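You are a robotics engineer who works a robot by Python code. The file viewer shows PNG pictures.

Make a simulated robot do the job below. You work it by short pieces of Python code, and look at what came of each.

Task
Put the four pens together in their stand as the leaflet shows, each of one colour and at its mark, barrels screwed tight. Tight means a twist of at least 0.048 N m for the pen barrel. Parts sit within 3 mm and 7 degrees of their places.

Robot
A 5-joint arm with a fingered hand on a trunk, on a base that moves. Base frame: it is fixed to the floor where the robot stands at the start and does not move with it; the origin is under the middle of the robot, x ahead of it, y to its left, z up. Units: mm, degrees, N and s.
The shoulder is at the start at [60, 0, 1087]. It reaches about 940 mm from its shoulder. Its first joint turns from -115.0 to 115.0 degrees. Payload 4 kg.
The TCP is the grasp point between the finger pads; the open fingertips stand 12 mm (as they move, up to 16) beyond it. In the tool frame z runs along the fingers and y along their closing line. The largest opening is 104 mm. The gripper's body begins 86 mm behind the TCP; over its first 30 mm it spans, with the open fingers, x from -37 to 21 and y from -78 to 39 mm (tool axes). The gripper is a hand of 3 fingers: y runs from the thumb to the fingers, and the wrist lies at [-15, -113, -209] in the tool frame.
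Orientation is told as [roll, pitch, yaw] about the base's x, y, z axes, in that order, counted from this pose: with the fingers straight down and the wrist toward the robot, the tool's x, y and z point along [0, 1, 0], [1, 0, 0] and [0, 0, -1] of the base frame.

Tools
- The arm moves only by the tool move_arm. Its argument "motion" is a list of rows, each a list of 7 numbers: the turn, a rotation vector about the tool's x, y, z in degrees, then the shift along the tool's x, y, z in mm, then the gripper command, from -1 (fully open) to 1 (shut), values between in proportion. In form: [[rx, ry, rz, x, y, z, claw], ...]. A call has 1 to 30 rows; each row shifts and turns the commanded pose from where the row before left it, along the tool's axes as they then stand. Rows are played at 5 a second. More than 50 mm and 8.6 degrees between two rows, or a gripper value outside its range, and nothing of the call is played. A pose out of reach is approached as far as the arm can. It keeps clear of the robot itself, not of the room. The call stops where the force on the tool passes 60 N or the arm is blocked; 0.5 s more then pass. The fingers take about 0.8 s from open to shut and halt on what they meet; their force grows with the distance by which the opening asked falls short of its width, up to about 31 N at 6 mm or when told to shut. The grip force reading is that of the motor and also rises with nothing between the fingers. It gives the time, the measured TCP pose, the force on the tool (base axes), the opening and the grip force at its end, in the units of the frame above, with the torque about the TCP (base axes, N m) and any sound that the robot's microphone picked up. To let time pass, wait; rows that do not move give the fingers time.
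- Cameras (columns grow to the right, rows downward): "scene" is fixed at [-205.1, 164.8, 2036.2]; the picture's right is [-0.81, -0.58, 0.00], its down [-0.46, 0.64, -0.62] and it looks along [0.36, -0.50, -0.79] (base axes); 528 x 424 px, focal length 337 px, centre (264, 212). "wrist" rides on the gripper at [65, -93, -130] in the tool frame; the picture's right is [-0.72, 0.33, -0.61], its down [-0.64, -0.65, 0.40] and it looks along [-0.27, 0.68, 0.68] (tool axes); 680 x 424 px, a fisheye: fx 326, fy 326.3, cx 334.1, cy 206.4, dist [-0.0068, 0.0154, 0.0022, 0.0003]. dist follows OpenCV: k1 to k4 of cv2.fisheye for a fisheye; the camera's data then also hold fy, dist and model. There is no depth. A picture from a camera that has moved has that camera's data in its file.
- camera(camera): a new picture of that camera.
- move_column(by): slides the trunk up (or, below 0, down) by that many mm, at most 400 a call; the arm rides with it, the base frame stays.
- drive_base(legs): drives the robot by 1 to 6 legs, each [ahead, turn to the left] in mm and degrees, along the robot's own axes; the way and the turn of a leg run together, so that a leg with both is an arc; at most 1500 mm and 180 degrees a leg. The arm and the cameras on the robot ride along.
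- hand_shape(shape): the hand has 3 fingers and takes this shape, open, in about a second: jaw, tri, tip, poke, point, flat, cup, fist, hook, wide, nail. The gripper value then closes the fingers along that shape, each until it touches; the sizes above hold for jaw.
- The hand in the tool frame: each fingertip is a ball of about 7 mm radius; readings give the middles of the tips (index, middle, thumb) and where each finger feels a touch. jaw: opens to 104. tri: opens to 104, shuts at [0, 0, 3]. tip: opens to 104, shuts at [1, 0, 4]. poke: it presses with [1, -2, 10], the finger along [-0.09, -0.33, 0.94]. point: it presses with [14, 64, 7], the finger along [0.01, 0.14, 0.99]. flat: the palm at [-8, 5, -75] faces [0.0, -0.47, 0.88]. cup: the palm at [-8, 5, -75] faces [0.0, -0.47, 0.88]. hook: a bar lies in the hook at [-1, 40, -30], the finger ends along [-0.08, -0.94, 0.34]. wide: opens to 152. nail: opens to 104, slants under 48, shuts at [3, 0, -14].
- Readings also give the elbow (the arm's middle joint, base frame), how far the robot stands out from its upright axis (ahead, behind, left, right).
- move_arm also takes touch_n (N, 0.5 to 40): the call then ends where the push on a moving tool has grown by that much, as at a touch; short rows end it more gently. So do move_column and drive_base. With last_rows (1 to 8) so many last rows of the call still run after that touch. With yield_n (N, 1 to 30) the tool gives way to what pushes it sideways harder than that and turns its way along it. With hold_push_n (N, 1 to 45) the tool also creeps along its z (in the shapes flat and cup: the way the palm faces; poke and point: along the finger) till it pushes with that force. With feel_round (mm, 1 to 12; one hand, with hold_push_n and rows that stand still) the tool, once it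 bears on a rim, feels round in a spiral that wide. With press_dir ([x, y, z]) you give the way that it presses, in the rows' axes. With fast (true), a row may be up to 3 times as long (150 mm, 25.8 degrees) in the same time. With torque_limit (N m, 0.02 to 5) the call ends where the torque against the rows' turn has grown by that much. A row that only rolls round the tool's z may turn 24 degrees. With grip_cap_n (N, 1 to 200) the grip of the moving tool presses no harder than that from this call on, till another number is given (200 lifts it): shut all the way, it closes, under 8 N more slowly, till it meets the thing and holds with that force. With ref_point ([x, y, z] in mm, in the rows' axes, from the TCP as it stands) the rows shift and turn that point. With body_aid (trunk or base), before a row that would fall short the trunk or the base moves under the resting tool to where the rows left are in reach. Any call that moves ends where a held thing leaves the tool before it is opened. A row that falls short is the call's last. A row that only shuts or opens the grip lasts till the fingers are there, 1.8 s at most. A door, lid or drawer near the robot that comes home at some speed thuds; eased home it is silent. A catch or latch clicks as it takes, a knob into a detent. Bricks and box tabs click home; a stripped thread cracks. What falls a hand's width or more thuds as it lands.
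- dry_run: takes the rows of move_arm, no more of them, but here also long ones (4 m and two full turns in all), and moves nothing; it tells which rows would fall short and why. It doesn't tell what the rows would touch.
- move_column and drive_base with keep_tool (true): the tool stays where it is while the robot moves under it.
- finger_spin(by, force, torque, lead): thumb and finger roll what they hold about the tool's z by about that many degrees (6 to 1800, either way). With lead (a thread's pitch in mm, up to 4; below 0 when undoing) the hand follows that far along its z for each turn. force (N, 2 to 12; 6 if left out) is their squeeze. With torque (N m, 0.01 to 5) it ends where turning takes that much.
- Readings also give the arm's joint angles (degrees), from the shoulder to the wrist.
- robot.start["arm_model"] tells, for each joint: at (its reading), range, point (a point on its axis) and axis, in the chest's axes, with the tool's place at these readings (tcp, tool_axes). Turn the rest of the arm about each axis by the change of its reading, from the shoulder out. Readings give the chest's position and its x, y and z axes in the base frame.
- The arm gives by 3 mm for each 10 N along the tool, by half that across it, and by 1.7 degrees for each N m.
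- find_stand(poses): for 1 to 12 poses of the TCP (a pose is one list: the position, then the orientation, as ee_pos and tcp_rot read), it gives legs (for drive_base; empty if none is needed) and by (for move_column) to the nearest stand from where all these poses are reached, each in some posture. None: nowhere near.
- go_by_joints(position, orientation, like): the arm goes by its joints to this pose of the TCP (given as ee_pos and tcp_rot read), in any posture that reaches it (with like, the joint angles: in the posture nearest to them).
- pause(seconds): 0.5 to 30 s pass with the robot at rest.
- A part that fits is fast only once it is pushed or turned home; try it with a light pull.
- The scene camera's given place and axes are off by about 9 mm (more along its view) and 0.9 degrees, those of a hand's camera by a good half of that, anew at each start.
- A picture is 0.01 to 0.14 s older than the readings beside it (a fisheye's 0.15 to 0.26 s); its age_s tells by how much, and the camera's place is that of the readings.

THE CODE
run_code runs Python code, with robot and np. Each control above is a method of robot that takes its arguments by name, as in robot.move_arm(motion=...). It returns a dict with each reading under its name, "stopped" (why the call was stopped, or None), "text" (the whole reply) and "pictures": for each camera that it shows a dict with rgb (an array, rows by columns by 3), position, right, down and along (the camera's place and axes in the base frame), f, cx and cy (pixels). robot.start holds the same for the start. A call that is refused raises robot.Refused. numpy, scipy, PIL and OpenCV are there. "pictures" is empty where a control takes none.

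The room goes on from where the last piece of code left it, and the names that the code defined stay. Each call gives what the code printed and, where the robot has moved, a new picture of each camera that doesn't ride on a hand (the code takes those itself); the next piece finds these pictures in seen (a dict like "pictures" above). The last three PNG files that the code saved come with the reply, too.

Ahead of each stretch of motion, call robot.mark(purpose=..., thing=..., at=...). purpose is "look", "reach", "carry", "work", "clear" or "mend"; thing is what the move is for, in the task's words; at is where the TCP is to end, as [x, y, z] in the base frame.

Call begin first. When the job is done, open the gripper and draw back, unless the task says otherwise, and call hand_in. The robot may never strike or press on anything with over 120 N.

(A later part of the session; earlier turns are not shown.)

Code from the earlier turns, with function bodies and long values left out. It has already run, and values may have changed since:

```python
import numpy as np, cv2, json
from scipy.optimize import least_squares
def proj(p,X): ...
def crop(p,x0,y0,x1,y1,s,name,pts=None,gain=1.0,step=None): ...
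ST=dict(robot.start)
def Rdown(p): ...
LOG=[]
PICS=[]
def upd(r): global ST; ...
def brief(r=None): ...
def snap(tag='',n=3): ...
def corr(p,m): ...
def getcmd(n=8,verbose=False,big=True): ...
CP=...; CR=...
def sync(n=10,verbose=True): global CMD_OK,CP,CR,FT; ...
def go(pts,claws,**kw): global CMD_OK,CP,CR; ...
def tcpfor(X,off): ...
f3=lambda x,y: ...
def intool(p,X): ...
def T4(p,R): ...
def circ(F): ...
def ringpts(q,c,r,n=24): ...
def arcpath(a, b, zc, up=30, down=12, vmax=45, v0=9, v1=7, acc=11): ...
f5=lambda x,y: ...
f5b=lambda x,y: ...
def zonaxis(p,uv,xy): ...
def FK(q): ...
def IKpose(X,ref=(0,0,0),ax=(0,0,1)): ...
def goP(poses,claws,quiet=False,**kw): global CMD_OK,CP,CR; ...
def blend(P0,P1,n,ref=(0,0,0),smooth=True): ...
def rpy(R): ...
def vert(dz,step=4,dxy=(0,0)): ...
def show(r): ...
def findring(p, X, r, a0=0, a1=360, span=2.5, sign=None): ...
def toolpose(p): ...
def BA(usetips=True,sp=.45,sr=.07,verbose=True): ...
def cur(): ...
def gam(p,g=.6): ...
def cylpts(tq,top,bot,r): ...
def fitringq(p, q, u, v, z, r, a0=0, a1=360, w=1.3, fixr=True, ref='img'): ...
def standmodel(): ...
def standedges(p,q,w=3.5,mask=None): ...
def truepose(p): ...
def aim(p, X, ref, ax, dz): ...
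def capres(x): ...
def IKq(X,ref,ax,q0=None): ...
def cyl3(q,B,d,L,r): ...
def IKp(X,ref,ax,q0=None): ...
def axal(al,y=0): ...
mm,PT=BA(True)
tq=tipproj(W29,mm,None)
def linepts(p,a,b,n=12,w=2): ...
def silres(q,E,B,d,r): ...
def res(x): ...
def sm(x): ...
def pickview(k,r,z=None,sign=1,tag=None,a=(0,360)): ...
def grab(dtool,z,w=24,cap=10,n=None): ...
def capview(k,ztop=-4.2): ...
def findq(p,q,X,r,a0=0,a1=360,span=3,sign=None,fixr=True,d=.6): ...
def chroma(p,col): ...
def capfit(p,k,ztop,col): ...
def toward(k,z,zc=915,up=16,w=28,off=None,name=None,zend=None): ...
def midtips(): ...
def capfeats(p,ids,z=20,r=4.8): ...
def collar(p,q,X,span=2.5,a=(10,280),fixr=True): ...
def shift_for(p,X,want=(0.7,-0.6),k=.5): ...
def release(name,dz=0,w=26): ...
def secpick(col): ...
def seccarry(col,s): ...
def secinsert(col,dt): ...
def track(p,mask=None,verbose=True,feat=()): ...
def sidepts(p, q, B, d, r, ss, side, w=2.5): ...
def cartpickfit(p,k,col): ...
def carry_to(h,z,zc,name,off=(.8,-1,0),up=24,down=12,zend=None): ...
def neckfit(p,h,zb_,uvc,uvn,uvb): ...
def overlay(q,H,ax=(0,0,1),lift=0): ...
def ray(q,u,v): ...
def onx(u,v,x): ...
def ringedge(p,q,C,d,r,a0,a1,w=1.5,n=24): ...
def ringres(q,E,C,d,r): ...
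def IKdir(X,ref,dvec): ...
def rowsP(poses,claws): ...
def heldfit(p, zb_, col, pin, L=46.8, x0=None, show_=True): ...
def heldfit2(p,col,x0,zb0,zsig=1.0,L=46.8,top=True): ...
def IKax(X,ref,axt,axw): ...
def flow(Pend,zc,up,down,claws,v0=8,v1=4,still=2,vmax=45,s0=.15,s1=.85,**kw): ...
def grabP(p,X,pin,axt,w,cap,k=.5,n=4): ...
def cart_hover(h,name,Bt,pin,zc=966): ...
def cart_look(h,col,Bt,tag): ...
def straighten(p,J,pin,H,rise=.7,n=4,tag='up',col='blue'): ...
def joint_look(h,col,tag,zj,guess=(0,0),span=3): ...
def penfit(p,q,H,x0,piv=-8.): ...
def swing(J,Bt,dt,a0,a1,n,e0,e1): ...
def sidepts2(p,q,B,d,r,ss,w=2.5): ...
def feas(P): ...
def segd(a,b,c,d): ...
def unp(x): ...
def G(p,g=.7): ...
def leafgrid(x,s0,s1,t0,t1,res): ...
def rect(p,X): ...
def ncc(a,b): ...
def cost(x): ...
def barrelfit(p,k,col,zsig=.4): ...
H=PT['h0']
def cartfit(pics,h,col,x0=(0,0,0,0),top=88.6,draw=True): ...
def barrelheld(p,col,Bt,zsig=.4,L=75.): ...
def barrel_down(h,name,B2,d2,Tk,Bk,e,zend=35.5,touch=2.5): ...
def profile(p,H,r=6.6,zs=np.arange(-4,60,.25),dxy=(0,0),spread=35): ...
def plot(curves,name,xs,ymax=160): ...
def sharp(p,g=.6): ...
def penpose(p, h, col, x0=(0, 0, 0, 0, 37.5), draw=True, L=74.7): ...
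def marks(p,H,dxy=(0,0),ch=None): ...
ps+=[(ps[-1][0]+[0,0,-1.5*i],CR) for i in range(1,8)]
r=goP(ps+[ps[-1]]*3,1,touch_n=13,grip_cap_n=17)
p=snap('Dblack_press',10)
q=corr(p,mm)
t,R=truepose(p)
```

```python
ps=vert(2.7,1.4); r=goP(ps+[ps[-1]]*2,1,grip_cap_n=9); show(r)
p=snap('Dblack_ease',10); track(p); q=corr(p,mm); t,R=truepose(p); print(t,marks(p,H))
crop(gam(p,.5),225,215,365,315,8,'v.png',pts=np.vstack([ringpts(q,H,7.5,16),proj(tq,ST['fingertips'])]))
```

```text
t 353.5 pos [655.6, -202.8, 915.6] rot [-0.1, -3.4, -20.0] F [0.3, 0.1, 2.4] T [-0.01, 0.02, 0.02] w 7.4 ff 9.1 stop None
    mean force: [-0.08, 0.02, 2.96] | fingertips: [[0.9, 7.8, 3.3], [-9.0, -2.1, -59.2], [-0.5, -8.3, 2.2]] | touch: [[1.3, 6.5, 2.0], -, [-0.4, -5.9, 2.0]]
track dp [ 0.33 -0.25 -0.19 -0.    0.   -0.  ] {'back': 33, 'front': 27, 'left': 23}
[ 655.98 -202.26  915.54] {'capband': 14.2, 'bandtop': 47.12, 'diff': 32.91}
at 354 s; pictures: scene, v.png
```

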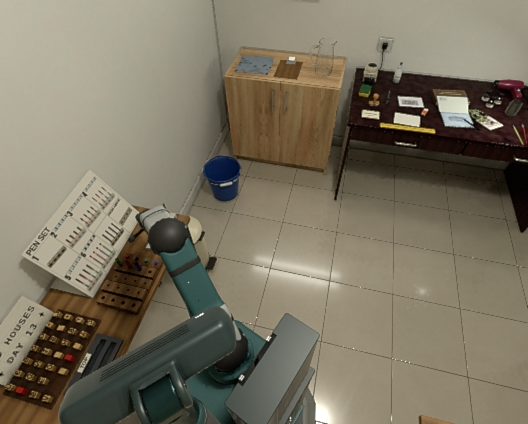

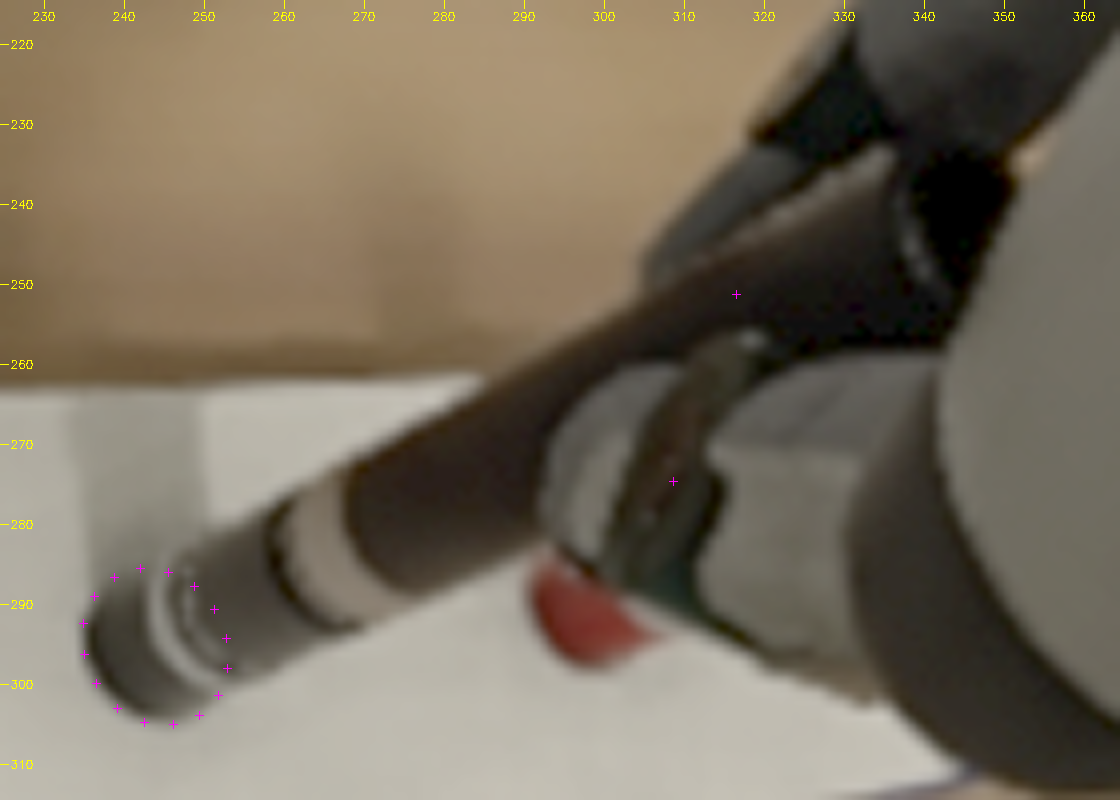

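```python
byt=lambda s:[x for x in PICS if x['tag']==s][-1]
for tag in ['Cblue_over','Cblue_up2','Cgreen_over','Cgreen_free2','Cgreen_press3']:
    px=byt(tag); qx=corr(px,mm); print(tag,[proj(qx,PT[h]+[0,0,88.8]).round(0) for h in ('h1','h2')])
CART={}
CART['h1']=cartfit([(byt('Cblue_over'),42,True),(byt('Cblue_up2'),42,True),(byt('Cgreen_over'),42,True)],'h1','red')
CART['h2']=cartfit([(byt('Cgreen_over'),42,True),(byt('Cgreen_free2'),42,True),(byt('Cgreen_press3'),42,True)],'h2','blue')
px=byt('Cblue_up2'); qx=corr(px,mm); crop(gam(px,.6),170,235,270,325,10,'v.png',pts=cyl3(qx,CART['h1'][0],CART['h1'][1],46.8,3.85))
px=byt('Cgreen_over'); qx=corr(px,mm); crop(gam(px,.6),110,235,270,335,7,'v2.png',pts=np.vstack([cyl3(qx,CART[h][0],CART[h][1],46.8,3.85) for h in ('h1','h2')]))
```

```text
Cblue_over [array([234., 275.]), array([316., 262.])]
Cblue_up2 [array([243., 265.]), array([326., 256.])]
Cgreen_over [array([122., 306.]), array([233., 281.])]
Cgreen_free2 [array([171., 429.]), array([236., 337.])]
Cgreen_press3 [array([134., 278.]), array([271., 254.])]
h1 cartridge foot [ 0.53 -0.29 42.  ] top [ 0.17  1.71 88.53] rms 0.32 [38, 38, 38]
h2 cartridge foot [-0.39 -0.62 42.  ] top [ 0.61  2.13 89.1 ] rms 0.62 [20, 22, 20]
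at 354 s; pictures: v.png, v2.png
```

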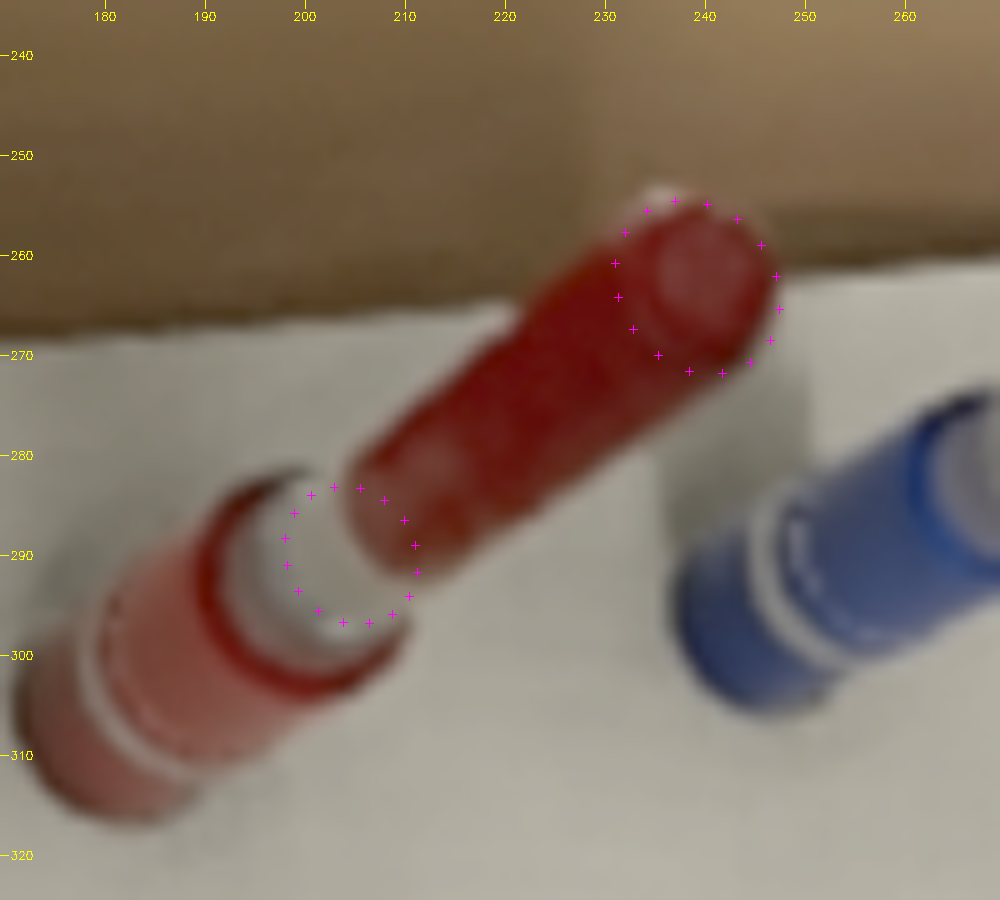

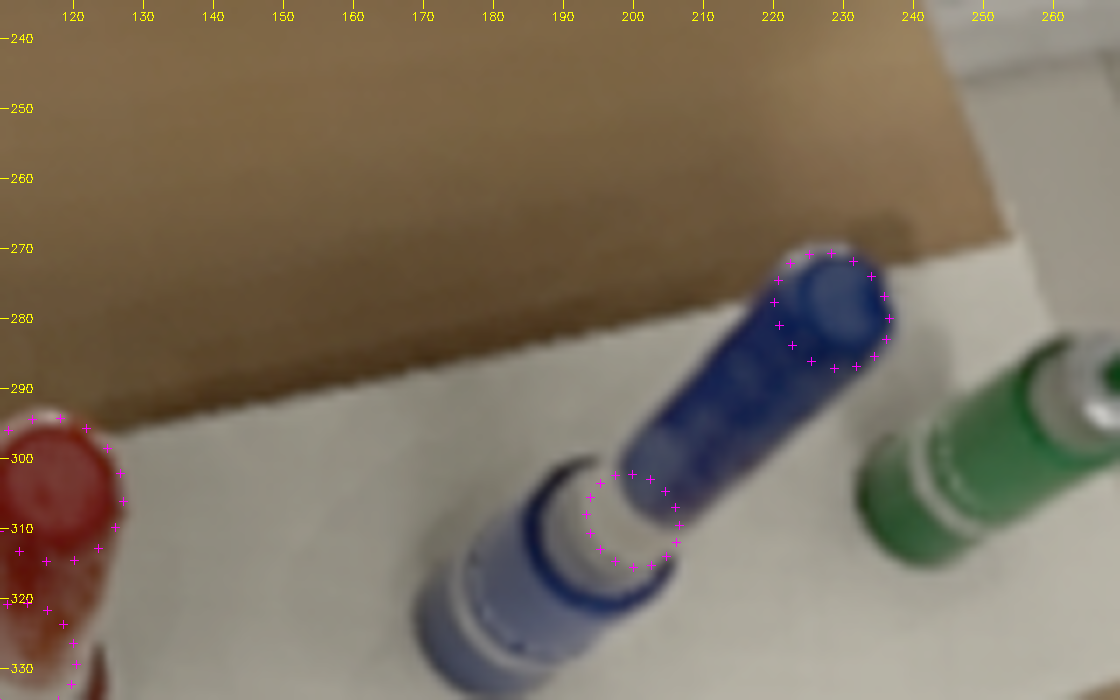

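```python
ps=vert(5.5,1.1); r=goP(ps+[ps[-1]]*2,1,touch_n=5.5); show(r)
p=snap('Dblack_pull2',10); track(p); q=corr(p,mm); t,R=truepose(p); print(t)
zs,a=profile(p,H); zs,b=profile(byt('Dblack_ease'),H); plot([(b.mean(1),(0,0,255)),(a.mean(1),(255,0,0))],'v2.png',zs)
```

```text
t 355.1 pos [655.0, -202.7, 920.5] rot [-0.1, -3.3, -20.0] F [-0.1, 0.2, -0.5] T [0.0, -0.01, -0.03] w 8.3 ff 9.4 stop None
    mean force: [0.23, -0.04, 0.05] | fingertips: [[0.9, 7.8, 3.3], [-9.0, -2.1, -59.2], [-0.5, -8.3, 2.2]] | touch: [[0.4, 6.3, 3.1], -, [-0.5, -6.2, 2.1]]
track dp [ 0.58 -0.26 -0.83 -0.    0.    0.  ] {'back': 33, 'front': 29, 'left': 23}
[ 655.62 -201.72  919.63]
at 355 s; pictures: scene, v2.png
```

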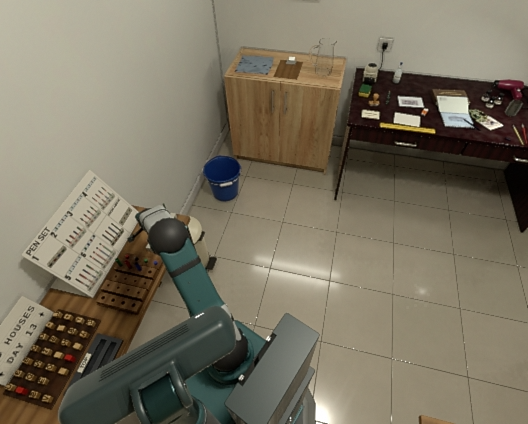

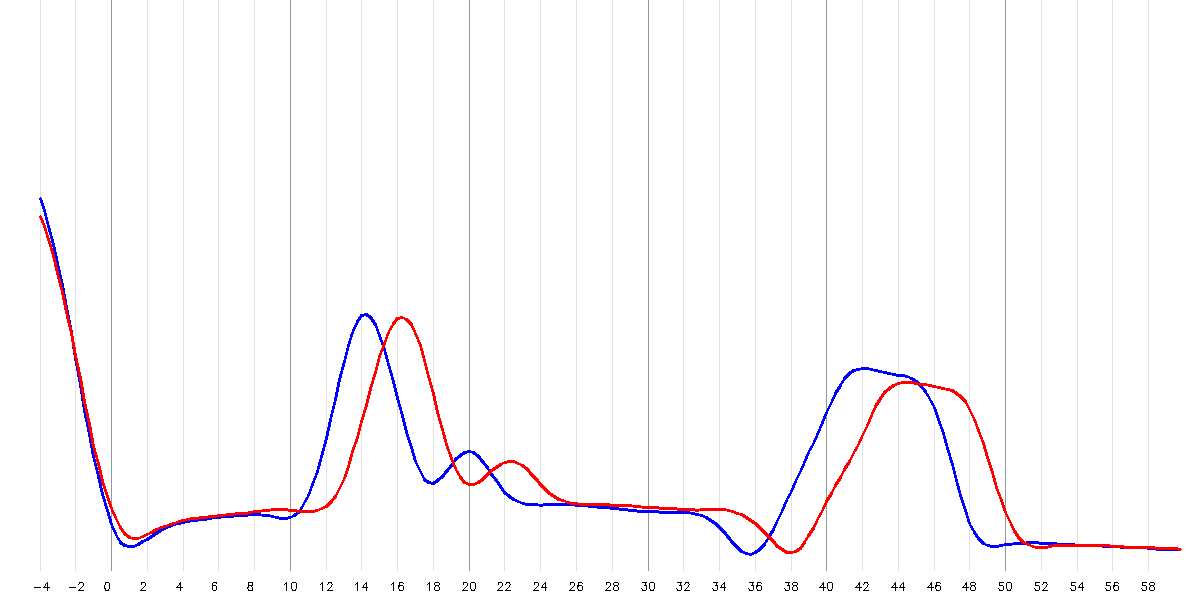

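```python
t,R=truepose(p); pinb=np.array([.2,-.2,2.8]); print('pinch',t+R@pinb-H,'cmd-true',CP-t)
hp=(t+R@pinb-H)[2]-2.2      # pinch height with the pen standing
def leanpose(h,ang,hp,pinb,extra=0.,nat=.06,piv=-8.):
    H=PT[h]; e=np.r_[H[:2]-[60,0],0]; e/=np.linalg.norm(e); e=Rdown(H)[:,1]
    a=np.radians(ang); d=e*np.sin(a)+np.array([0,0,np.cos(a)]); X=H+[0,0,piv]+d*(hp-piv)+[0,0,3*abs(np.sin(a))]+e*extra
    return IKax(X,pinb,np.array([0,nat,-1])/np.hypot(nat,1),d)
ps=[leanpose('h0',a,hp+dz,pinb) for a,dz in [(0,1.),(.8,0),(2.3,0),(4.2,0),(6,0),(7.3,0),(8,0)]]
print(ps[0][0]-CP,ps[-1][0],rpy(ps[-1][1]))
robot.mark(purpose='work',thing='black barrel',at=[float(v) for v in ps[-1][0]])
r=goP(ps+[ps[-1]]*4,1,touch_n=2.5); show(r)
p=snap('Dblack_lean',10); track(p); q=corr(p,mm); t,R=truepose(p); print(t,'pinch',t+R@pinb-H)
a=np.radians(8); e=Rdown(H)[:,1]; d=e*np.sin(a)+np.array([0,0,np.cos(a)])
crop(gam(p,.6),225,215,365,315,8,'v.png',pts=np.vstack([ringpts(q,H,7.5,16),cyl3(q,H+[0,0,-8]+d*(8+14.7),d,32.5,6.8)]))
```

```text
pinch [-1.41 -1.36 87.97] cmd-true [ 0.07 -0.11  1.08]
[ 1.33  1.47 -2.28] [ 669.66 -204.94  916.9 ] [ -0.01   4.57 -19.95]
t 357.5 pos [669.7, -206.0, 917.6] rot [0.1, 4.4, -20.0] F [-0.2, -0.3, 0.2] T [-0.02, 0.01, -0.06] w 8.3 ff 9.1 stop None
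    mean force: [-0.66, -0.35, -0.11] | fingertips: [[0.9, 7.8, 3.3], [-9.0, -2.1, -59.2], [-0.5, -8.3, 2.2]] | touch: [[1.2, 5.3, 2.5], -, [0.1, -5.6, 1.9]]
track dp [ 0.77  0.68 -0.63  0.01 -0.01 -0.01] {'back': 30, 'front': 32, 'left': 23}
[ 670.18 -205.58  916.65] pinch [12.8  -5.08 85.02]
at 358 s; pictures: scene, v.png
```

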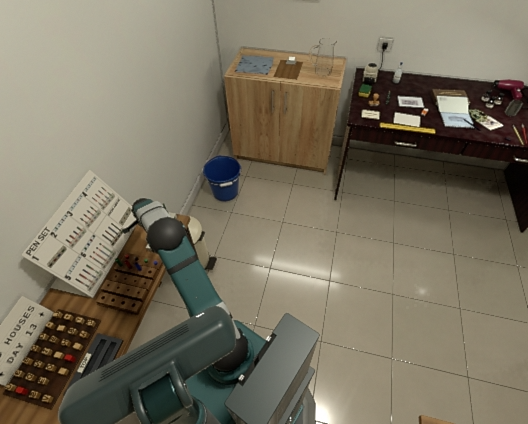

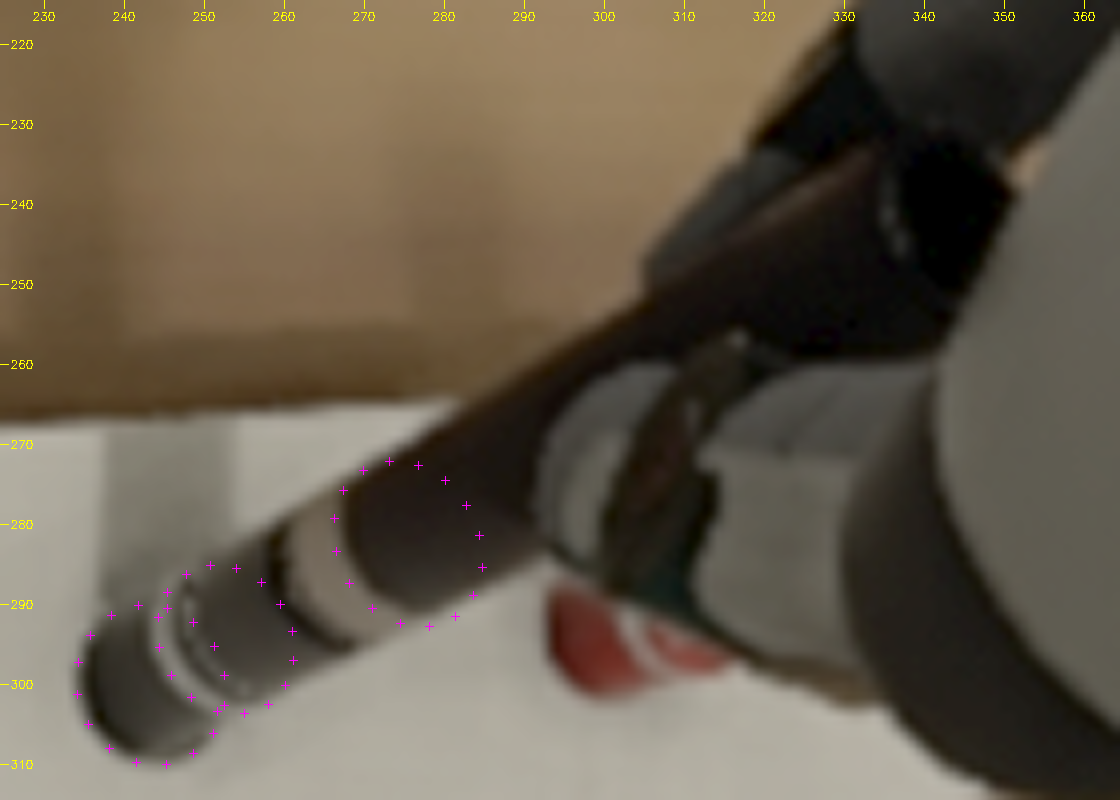

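```python
ey=Rdown(H)[:,1]
ps=[leanpose('h0',a,hp,pinb) for a in (8.8,9.5)]
r=goP(ps+[ps[-1]]*6,1,touch_n=3); show(r)
print('side',np.array(ST['mean force'])@ey)
p=snap('Dblack_lean2',10); track(p); q=corr(p,mm); t,R=truepose(p); print(t,'pinch',t+R@pinb-H,(t+R@pinb-H)@ey)
crop(gam(p,.6),225,215,365,315,8,'v.png',pts=np.vstack([ringpts(q,H,7.5,16),cyl3(q,H+[0,0,-8]+d*(8+14.7),d,32.5,6.8)]))
```

```text
t 359.3 pos [672.2, -207.6, 916.3] rot [0.0, 5.9, -20.1] F [-1.2, -0.6, 0.5] T [0.01, -0.01, -0.01] w 8.3 ff 9.0 stop None
    mean force: [-0.93, 0.06, -0.14] | fingertips: [[0.9, 7.8, 3.3], [-9.0, -2.1, -59.2], [-0.5, -8.3, 2.2]] | touch: [[0.7, 6.0, 2.8], -, [-0.3, -5.8, 1.9]]
side -0.8950623965902985
track dp [ 0.35  0.76 -0.55  0.01 -0.   -0.  ] {'back': 29, 'front': 32, 'left': 23}
[ 672.5  -206.18  916.46] pinch [15.06 -5.65 84.84] 16.08095718898634
at 359 s; pictures: scene, v.png
```

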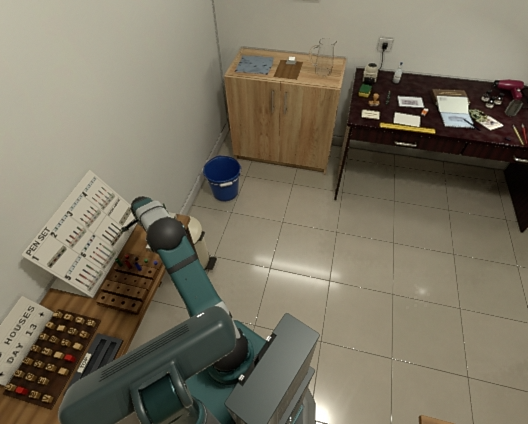

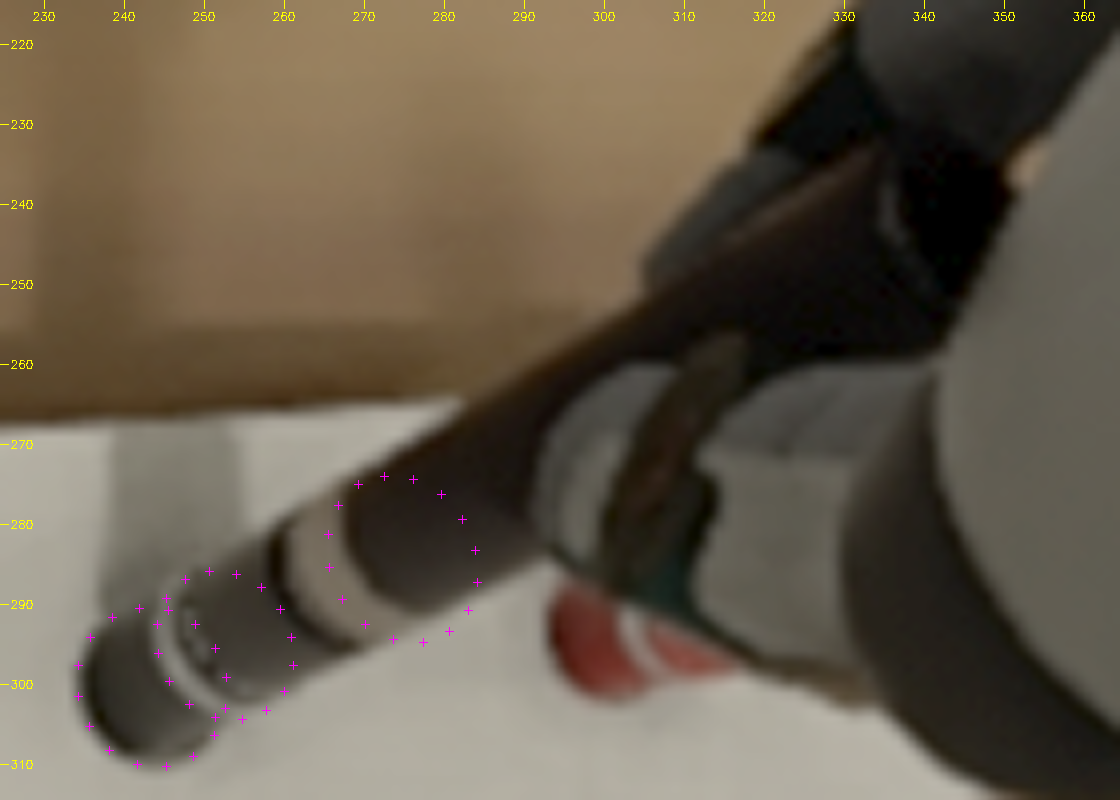

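```python
def marks2(p,h,ang=None,ch=None,draw=None):
    # heights of the cap's band and of the barrel band's upper edge, along the pen's own (leaning) axis
    H=PT[h]; q=corr(p,mm); t,R=truepose(p); O=H+[0,0,-8]; ft=np.array(p['st']['fingertips'],float); c=t+R@((ft[0]+ft[2])/2) if ang is None else O+[0,0,90]+Rdown(H)[:,1]*90*np.tan(np.radians(ang))
    d=(c-O)/np.linalg.norm(c-O); v=q['position']-H; v-=d*(v@d); v/=np.linalg.norm(v); w=np.cross(d,v); zs=np.arange(-4,60,.25); out=[]
    for z in zs:
        a=np.radians(np.linspace(-35,35,15))[:,None]; X=O+d*(z+8)+6.6*(np.cos(a)*v+np.sin(a)*w); uv=proj(q,X).astype(np.float32)
        out.append(cv2.remap(p['rgb'].astype(np.float32),uv[:,0][None],uv[:,1][None],cv2.INTER_CUBIC)[0].mean(0))
    a=np.array(out); vv=a.mean(1) if ch is None else a@np.array(ch); g=np.gradient(vv)
    def pk(f,z0,z1):
        k=np.where((zs>=z0)&(zs<=z1))[0]; i=k[np.argmax(f[k])]; return zs[i]+.25*.5*(f[i-1]-f[i+1])/(f[i-1]-2*f[i]+f[i+1])
    o=dict(capband=pk(vv,9,20),bandtop=pk(-g,40,56)); o['diff']=o['bandtop']-o['capband']; p['prof']=(zs,vv)
    return {k:round(float(x),2) for k,x in o.items()}
pre=p; print(marks2(pre,'h0'))
r=upd(robot.finger_spin(by=360,force=8,torque=0.06,lead=1.0)); CMD_OK=False; show(r); brief()
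p=snap('Dblack_spin3',12); track(p); q=corr(p,mm); t,R=truepose(p); print(t,marks2(p,'h0'))
plot([(pre['prof'][1],(0,0,255)),(p['prof'][1],(255,0,0))],'v2.png',p['prof'][0])
crop(gam(p,.6),225,215,365,315,8,'v.png')
```

```text
{'capband': 15.26, 'bandtop': 47.82, 'diff': 32.56}
    mean force: [0.08, -0.07, 3.63] | fingertips: [[0.1, 8.5, 4.1], [-7.4, -2.1, -58.9], [-0.3, -13.2, 1.7]] | touch: [[0.9, 5.0, 4.3], -, [0.4, -8.1, 2.9]] | fingers rolled: 140.0 | strokes: 2 | stopped: the wrist has no room to roll
t 369.2 pos [671.4, -206.3, 915.8] rot [0.1, 5.9, -20.1] F [-0.7, -0.4, 4.4] T [-0.01, 0.05, -0.01] w 9.7 ff 8.7 stop the wrist has no room to roll
track dp [ 0.35  0.05 -1.05  0.   -0.   -0.  ] {'back': 30, 'front': 31, 'left': 23}
[ 672.22 -205.49  914.61] {'capband': 15.29, 'bandtop': 48.16, 'diff': 32.87}
at 369 s; pictures: scene, v2.png, v.png
```

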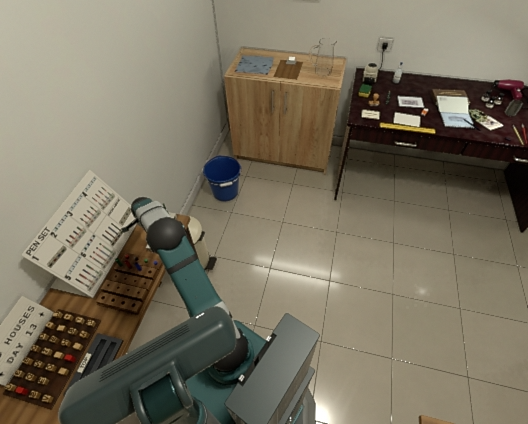

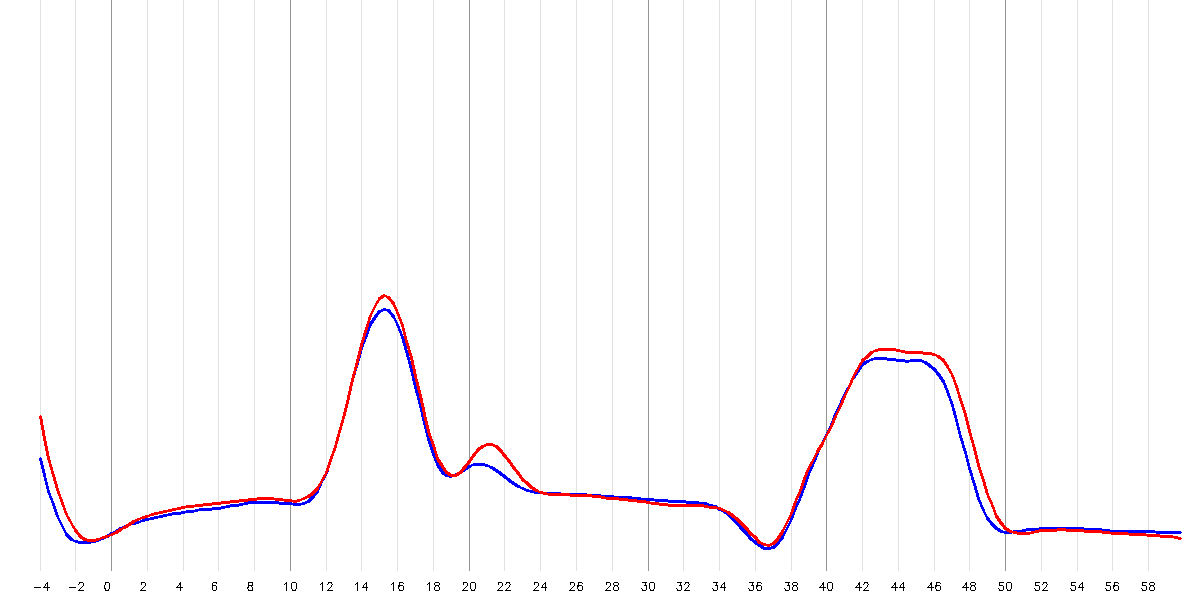

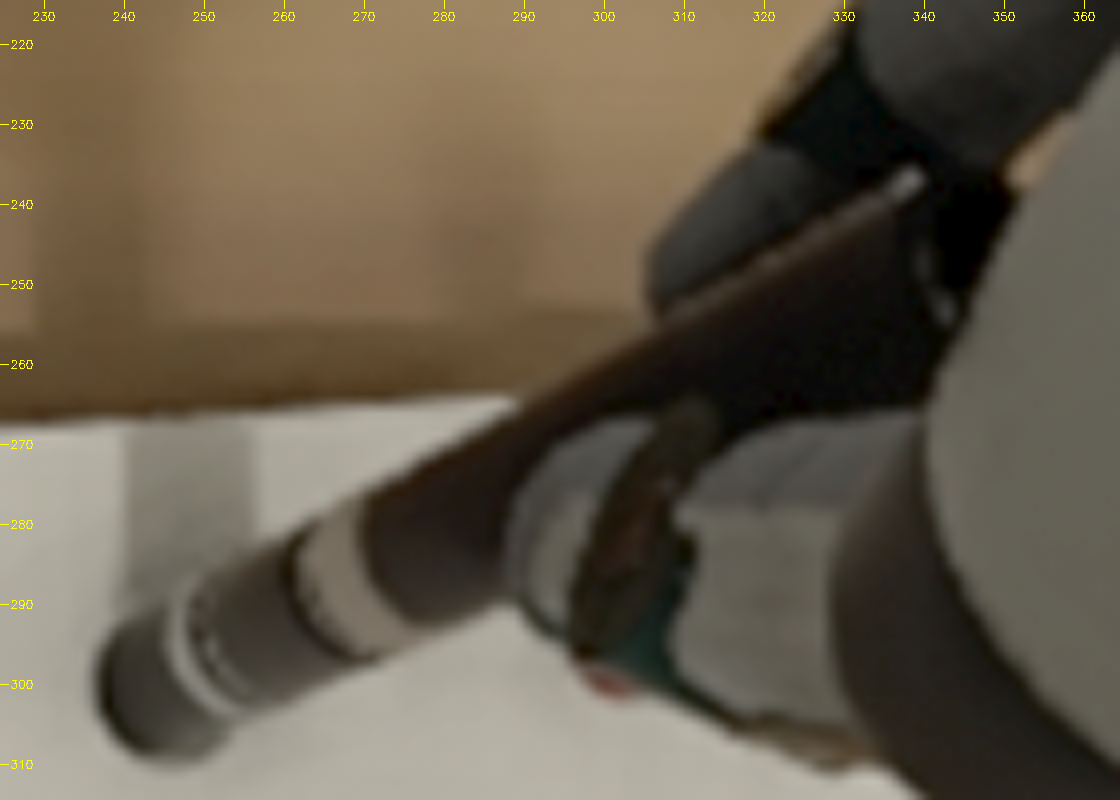

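```python
print(LOG[-1]['text'])
pre=p
r=upd(robot.finger_spin(by=180,force=9,torque=0.025,lead=1.0)); CMD_OK=False; show(r); brief()
p=snap('Dblack_spin4',12); track(p); q=corr(p,mm); t,R=truepose(p); print(t,marks2(p,'h0'))
plot([(pre['prof'][1],(0,0,255)),(p['prof'][1],(255,0,0))],'v2.png',p['prof'][0])
crop(gam(p,.6),225,215,365,315,8,'v.png')
```

```text
time: 369.2
ee_pos: [671.4, -206.3, 915.8]
tcp_rot: [0.1, 5.9, -20.1]
contact_force: [-0.7, -0.4, 4.4]
mean force: [0.08, -0.07, 3.63]
torque: [-0.01, 0.05, -0.01]
gripper_width: 9.7
finger_force: 8.7
shape: tip
fingertips: [[0.1, 8.5, 4.1], [-7.4, -2.1, -58.9], [-0.3, -13.2, 1.7]]
touch: [[0.9, 5.0, 4.3], -, [0.4, -8.1, 2.9]]
joint angles: [19.9, 40.7, 0.0, 86.6, 0.0, 21.5, 0.2]
elbow: [295.5, -86.0, 1318.8]
trunk travel left (down, up): [-600.0, 390.0]
robot x, y, heading: [-1.5, -1.8, 0.2]
stands out: [723.0, 286.0, 326.0, 326.0]
chest position: [-1.5, 0.1, 1087.5]
chest axes: [[1.0, 0.0, 0.0003], [0.0, 1.0, -0.0001], [-0.0003, 0.0001, 1.0]]
fingers rolled: 140.0
strokes: 2
stopped: the wrist has no room to roll
    fingertips: [[6.8, 13.5, 3.6], [-7.5, -3.2, -51.0], [-6.1, -16.3, 2.3]] | fingers rolled: 192.0 | strokes: 5
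t 380.0 pos [672.0, -205.6, 914.5] rot [0.0, 5.9, -20.1] F [-0.4, 0.1, 0.7] T [0.02, -0.02, 0.01] w 14.9 ff 0.1 stop None
track dp [ 0.17 -0.51 -0.82 -0.   -0.    0.  ] {'back': 29, 'front': 31, 'left': 23}
[ 672.22 -205.41  913.95] {'capband': 11.5, 'bandtop': 40.95, 'diff': 29.46}
at 381 s; pictures: scene, v2.png, v.png
```

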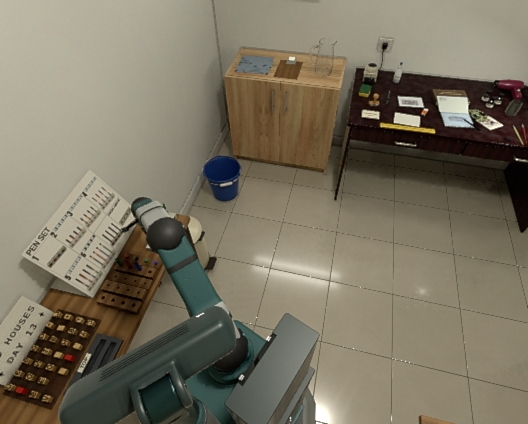

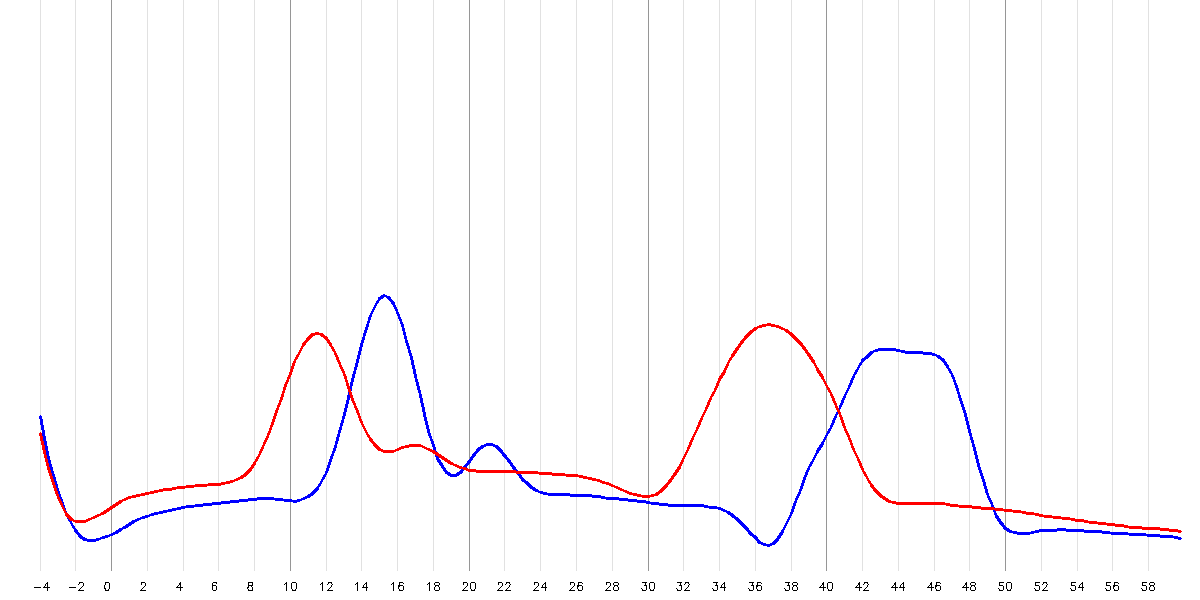

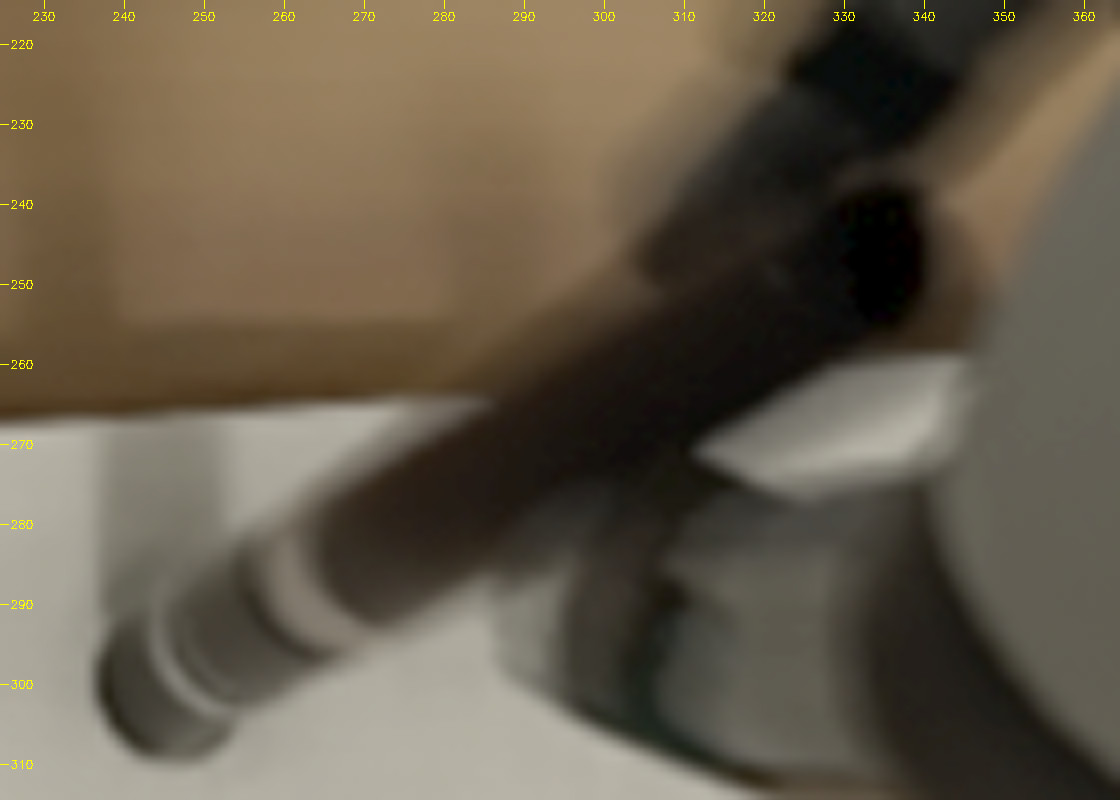

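```python
p=snap('Dblack_spin4b',12); track(p); q=corr(p,mm); t,R=truepose(p); print(t)
crop(gam(p,.6),225,215,365,315,8,'v.png'); crop(sharp(p),230,272,280,312,22,'v2.png')
```

```text
track dp [ 0.11 -0.57 -0.79 -0.   -0.    0.01] {'back': 25, 'front': 31, 'left': 23}
[ 672.16 -205.47  913.99]
at 381 s; pictures: v.png, v2.png
```

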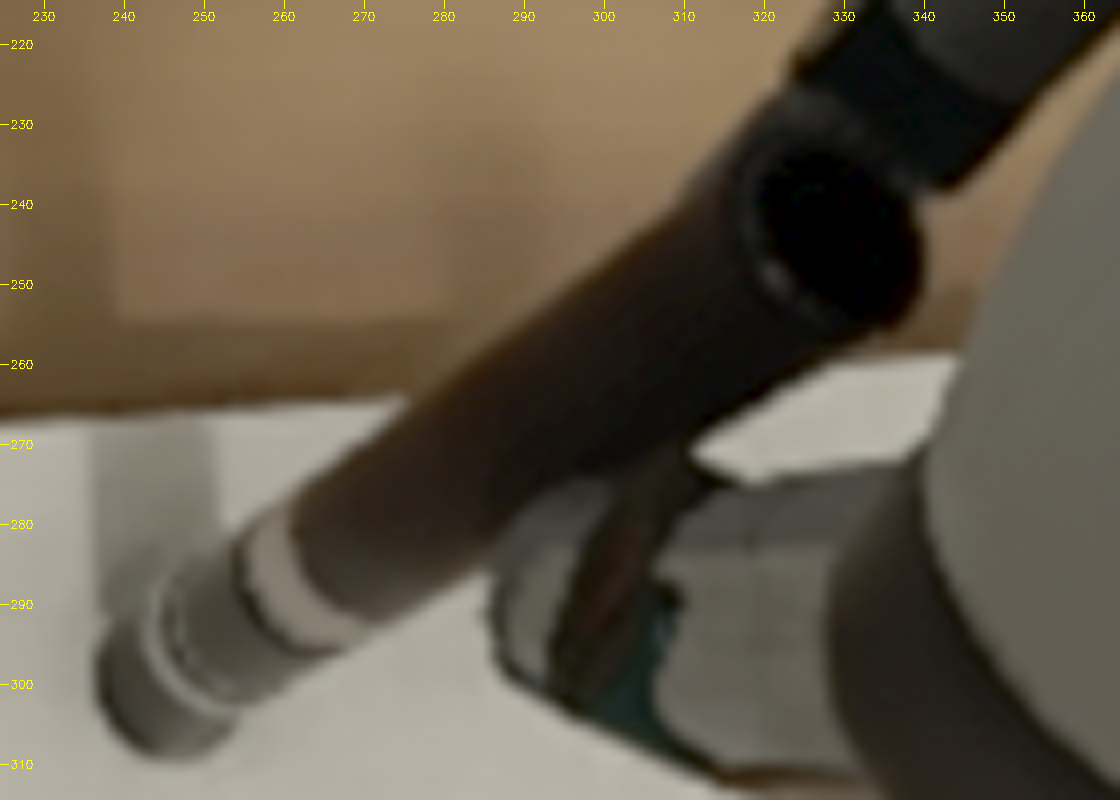

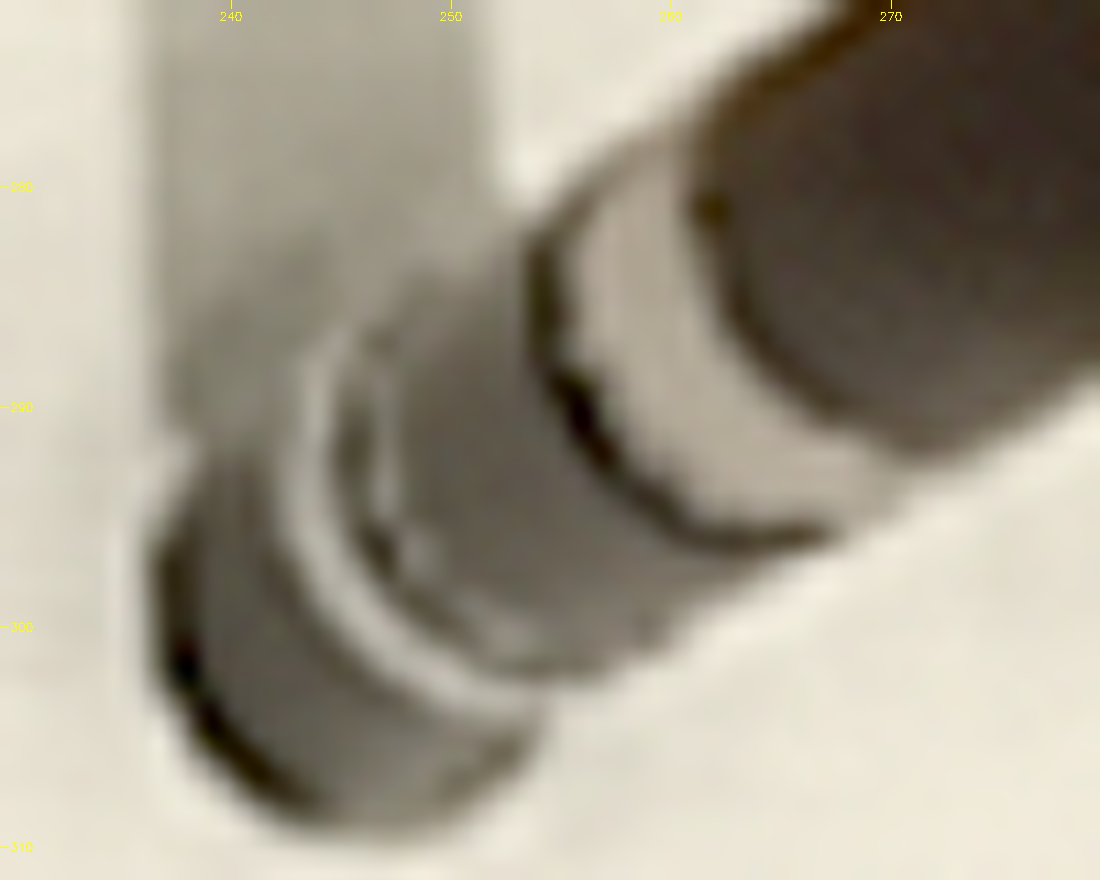

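```python
def axisprof(p,q,O,d,zs,r=6.6):
    v=q['position']-O; v=v-d*(v@d); v/=np.linalg.norm(v); w=np.cross(d,v); a=np.radians(np.linspace(-35,35,15))[:,None]
    X=(O+d*zs[:,None])[:,None]+r*(np.cos(a)*v+np.sin(a)*w)[None]; uv=proj(q,X.reshape(-1,3)).reshape(len(zs),15,2).astype(np.float32)
    return cv2.remap(p['rgb'].astype(np.float32),uv[...,0],uv[...,1],cv2.INTER_CUBIC).mean(1)
def penfull(p,h,col,top0,Lb=65.0,draw=True,usetop=True,sb=47.,prior=None):
    # axis through the hole; unknown: top xy (at 112), base xy, height sb of the barrel band's upper edge
    H=PT[h]; q=corr(p,mm); x=np.r_[top0,np.array(top0)*8/120,sb].astype(float); pc=p if col=='black' else chroma(p,col)
    def unp(x):
        O=H+[x[2],x[3],0]; d=np.array([x[0]-x[2],x[1]-x[3],112.]); return O,d/np.linalg.norm(d)
    for it in range(4):
        O,d=unp(x); w=4 if it==0 else 2
        S=np.vstack([sidepts(pc,q,O,d,6.55,np.r_[np.arange(50,78,1.5)],1,w=w),sidepts(pc,q,O,d,6.55,np.arange(22,58,1.5),-1,w=w)])
        ax=proj(q,O+50*d)-proj(q,O); an=np.degrees(np.arctan2(ax[1],ax[0]))
        Eb=ringedge(p,q,O+x[4]*d,d,6.55,an+130,an+230,w=2.5); Et=ringedge(pc,q,O+(x[4]+Lb)*d,d,6.4,an+10,an+85,w=w) if usetop else np.zeros((0,2))
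        def rs(x):
            O,d=unp(x); o=np.r_[silres(q,S,O,d,6.6)/.4,ringres(q,Eb,O+x[4]*d,d,6.55)/.4,ringres(q,Et,O+(x[4]+Lb)*d,d,6.45)/.5,(x[2:4]-x[:2]*8/120)/.1]
            return o if prior is None else np.r_[o,(R_@(O+d*((prior-O)@d)-prior))[:2]/.1]
        R_=np.eye(3); f=least_squares(rs,x,loss='soft_l1'); x=f.x
    O,d=unp(x); zs=np.arange(-4,60,.25); a=axisprof(p,q,O,d,zs); vv=a.mean(1) if col=='black' else a[:,{'red':[1,2],'blue':[0,1],'green':[0,2]}[col]].mean(1); g=np.gradient(vv)
    def pk(f,z0,z1):
        k=np.where((zs>=z0)&(zs<=z1))[0]; i=k[np.argmax(f[k])]; return zs[i]+.25*.5*(f[i-1]-f[i+1])/(f[i-1]-2*f[i]+f[i+1])
    cb,bt=pk(vv,9,20),pk(-g,38,56); p['prof']=(zs,vv)
    print(p['tag'],'top',x[:2],'sb',x[4].round(2),'capband %.2f bandtop %.2f diff %.2f'%(cb,bt,bt-cb),'rms',np.std(f.fun).round(2))
    if draw: crop(gam(p,.6),225,215,365,315,8,'v.png',pts=np.vstack([S,Eb,Et,cyl3(q,O+x[4]*d,d,Lb,6.55)]))
    return O,d,x[4]
for Lb in (65,66,67):
    penfull(byt('Dblack_spin1b'),'h0','black',(1.5,-1.5),Lb=Lb,draw=False); penfull(byt('Dblack_spin2'),'h0','black',(4,-2),Lb=Lb,draw=False)
    O,d,sb=penfull(p,'h0','black',(17,3),Lb=Lb)
```

```text
Dblack_spin1b top [ 1.65 -3.18] sb 44.93 capband 12.98 bandtop 44.94 diff 31.96 rms 0.46
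Dblack_spin2 top [ 7.49 -6.99] sb 41.15 capband 11.48 bandtop 41.09 diff 29.61 rms 0.45
Dblack_spin4b top [18.63  1.28] sb 42.86 capband 12.68 bandtop 42.74 diff 30.06 rms 0.41
Dblack_spin1b top [-0.54 -0.56] sb 47.13 capband 14.16 bandtop 47.45 diff 33.30 rms 0.37
Dblack_spin2 top [ 4.17 -3.22] sb 43.9 capband 12.82 bandtop 44.22 diff 31.40 rms 0.47
Dblack_spin4b top [16.96  3.05] sb 44.41 capband 13.44 bandtop 44.50 diff 31.06 rms 0.34
Dblack_spin1b top [-2.09  1.39] sb 48.76 capband 14.95 bandtop 49.39 diff 34.43 rms 0.53
Dblack_spin2 top [ 8.03 -7.16] sb 40.6 capband 11.18 bandtop 40.76 diff 29.57 rms 0.37
Dblack_spin4b top [15.48  4.57] sb 45.84 capband 14.22 bandtop 46.40 diff 32.18 rms 0.38
at 381 s; pictures: v.png
```

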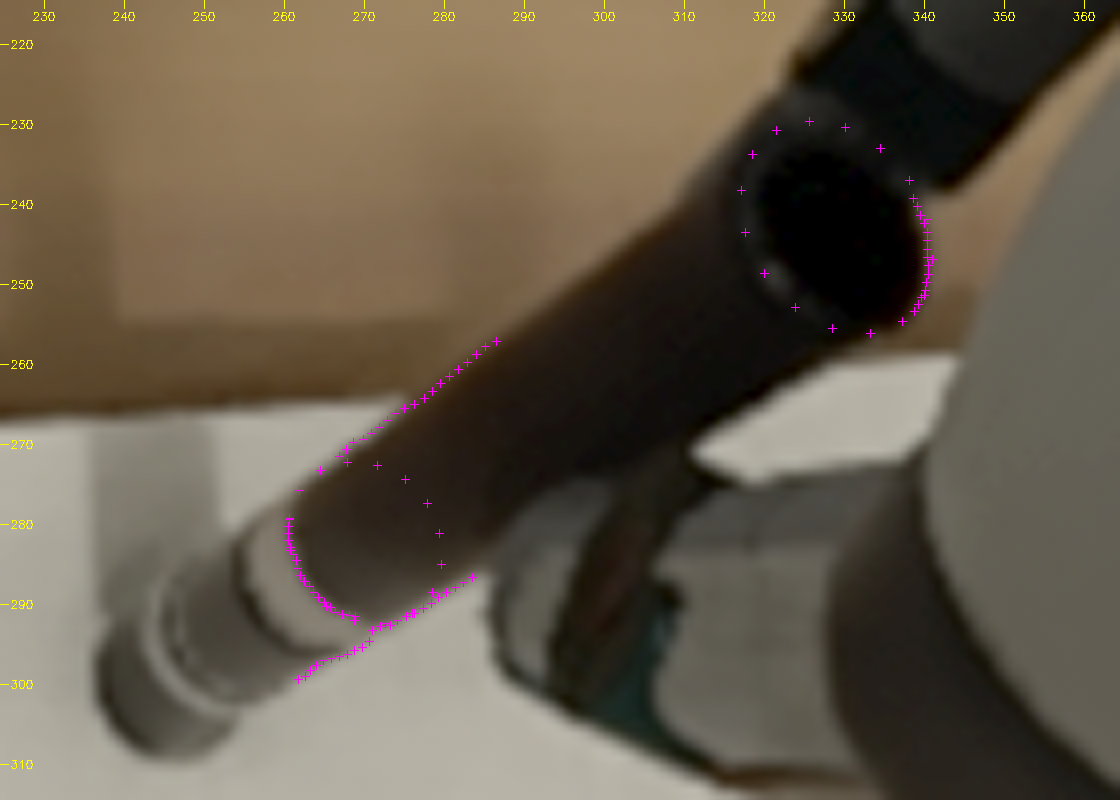

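```python
def ratio(p):
    zs,vv=p['prof']; g=np.gradient(vv)
    def pk(f,z0,z1):
        k=np.where((zs>=z0)&(zs<=z1))[0]; i=k[np.argmax(f[k])]; return zs[i]+.25*.5*(f[i-1]-f[i+1])/(f[i-1]-2*f[i]+f[i+1])
    cb=pk(vv,9,20); bt=pk(-g,38,56); dk=pk(-vv,cb+15,bt-6); bb=pk(g,dk,bt-3); sh=pk(-g,dk-5,dk)
    k=21.4/(dk-cb); print(p['tag'],'cap %.2f shoulder %.2f dark %.2f bandlow %.2f bandtop %.2f | top-dark (scaled) %.2f'%(cb,sh,dk,bb,bt,(bt-dk)*k))
O,d,sb=penfull(p,'h0','black',(17,3),Lb=66.5,draw=False)
for tg in ['Dblack_down','Dblack_lean2','Dblack_spin3']: marks2(byt(tg),'h0'); ratio(byt(tg))
ratio(byt('Dblack_spin1b')); ratio(byt('Dblack_spin2')); ratio(p)
t,R=truepose(p); print('pen at pinch level, tool',R.T@(O+d*84-t),R.T@d)
plot([(byt('Dblack_spin3')['prof'][1],(0,0,255)),(p['prof'][1],(255,0,0))],'v2.png',p['prof'][0])
```

```text
Dblack_spin4b top [16.23  3.8 ] sb 45.1 capband 13.82 bandtop 45.49 diff 31.67 rms 0.34
Dblack_down cap 13.74 shoulder 33.58 dark 34.93 bandlow 38.79 bandtop 46.20 | top-dark (scaled) 11.39
Dblack_lean2 cap 15.26 shoulder 35.39 dark 36.72 bandlow 38.81 bandtop 47.82 | top-dark (scaled) 11.07
Dblack_spin3 cap 15.29 shoulder 35.59 dark 36.70 bandlow 38.38 bandtop 48.16 | top-dark (scaled) 11.46
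Dblack_spin1b cap 14.95 shoulder 36.09 dark 37.41 bandlow 39.19 bandtop 49.39 | top-dark (scaled) 11.42
Dblack_spin2 cap 11.18 shoulder 29.15 dark 30.29 bandlow 31.87 bandtop 40.76 | top-dark (scaled) 11.72
Dblack_spin4b cap 13.82 shoulder 33.21 dark 34.46 bandlow 36.78 bandtop 45.49 | top-dark (scaled) 11.44
pen at pinch level, tool [ 6.75 -5.17  2.48] [ 0.08  0.01 -1.  ]
at 381 s; pictures: v2.png
```

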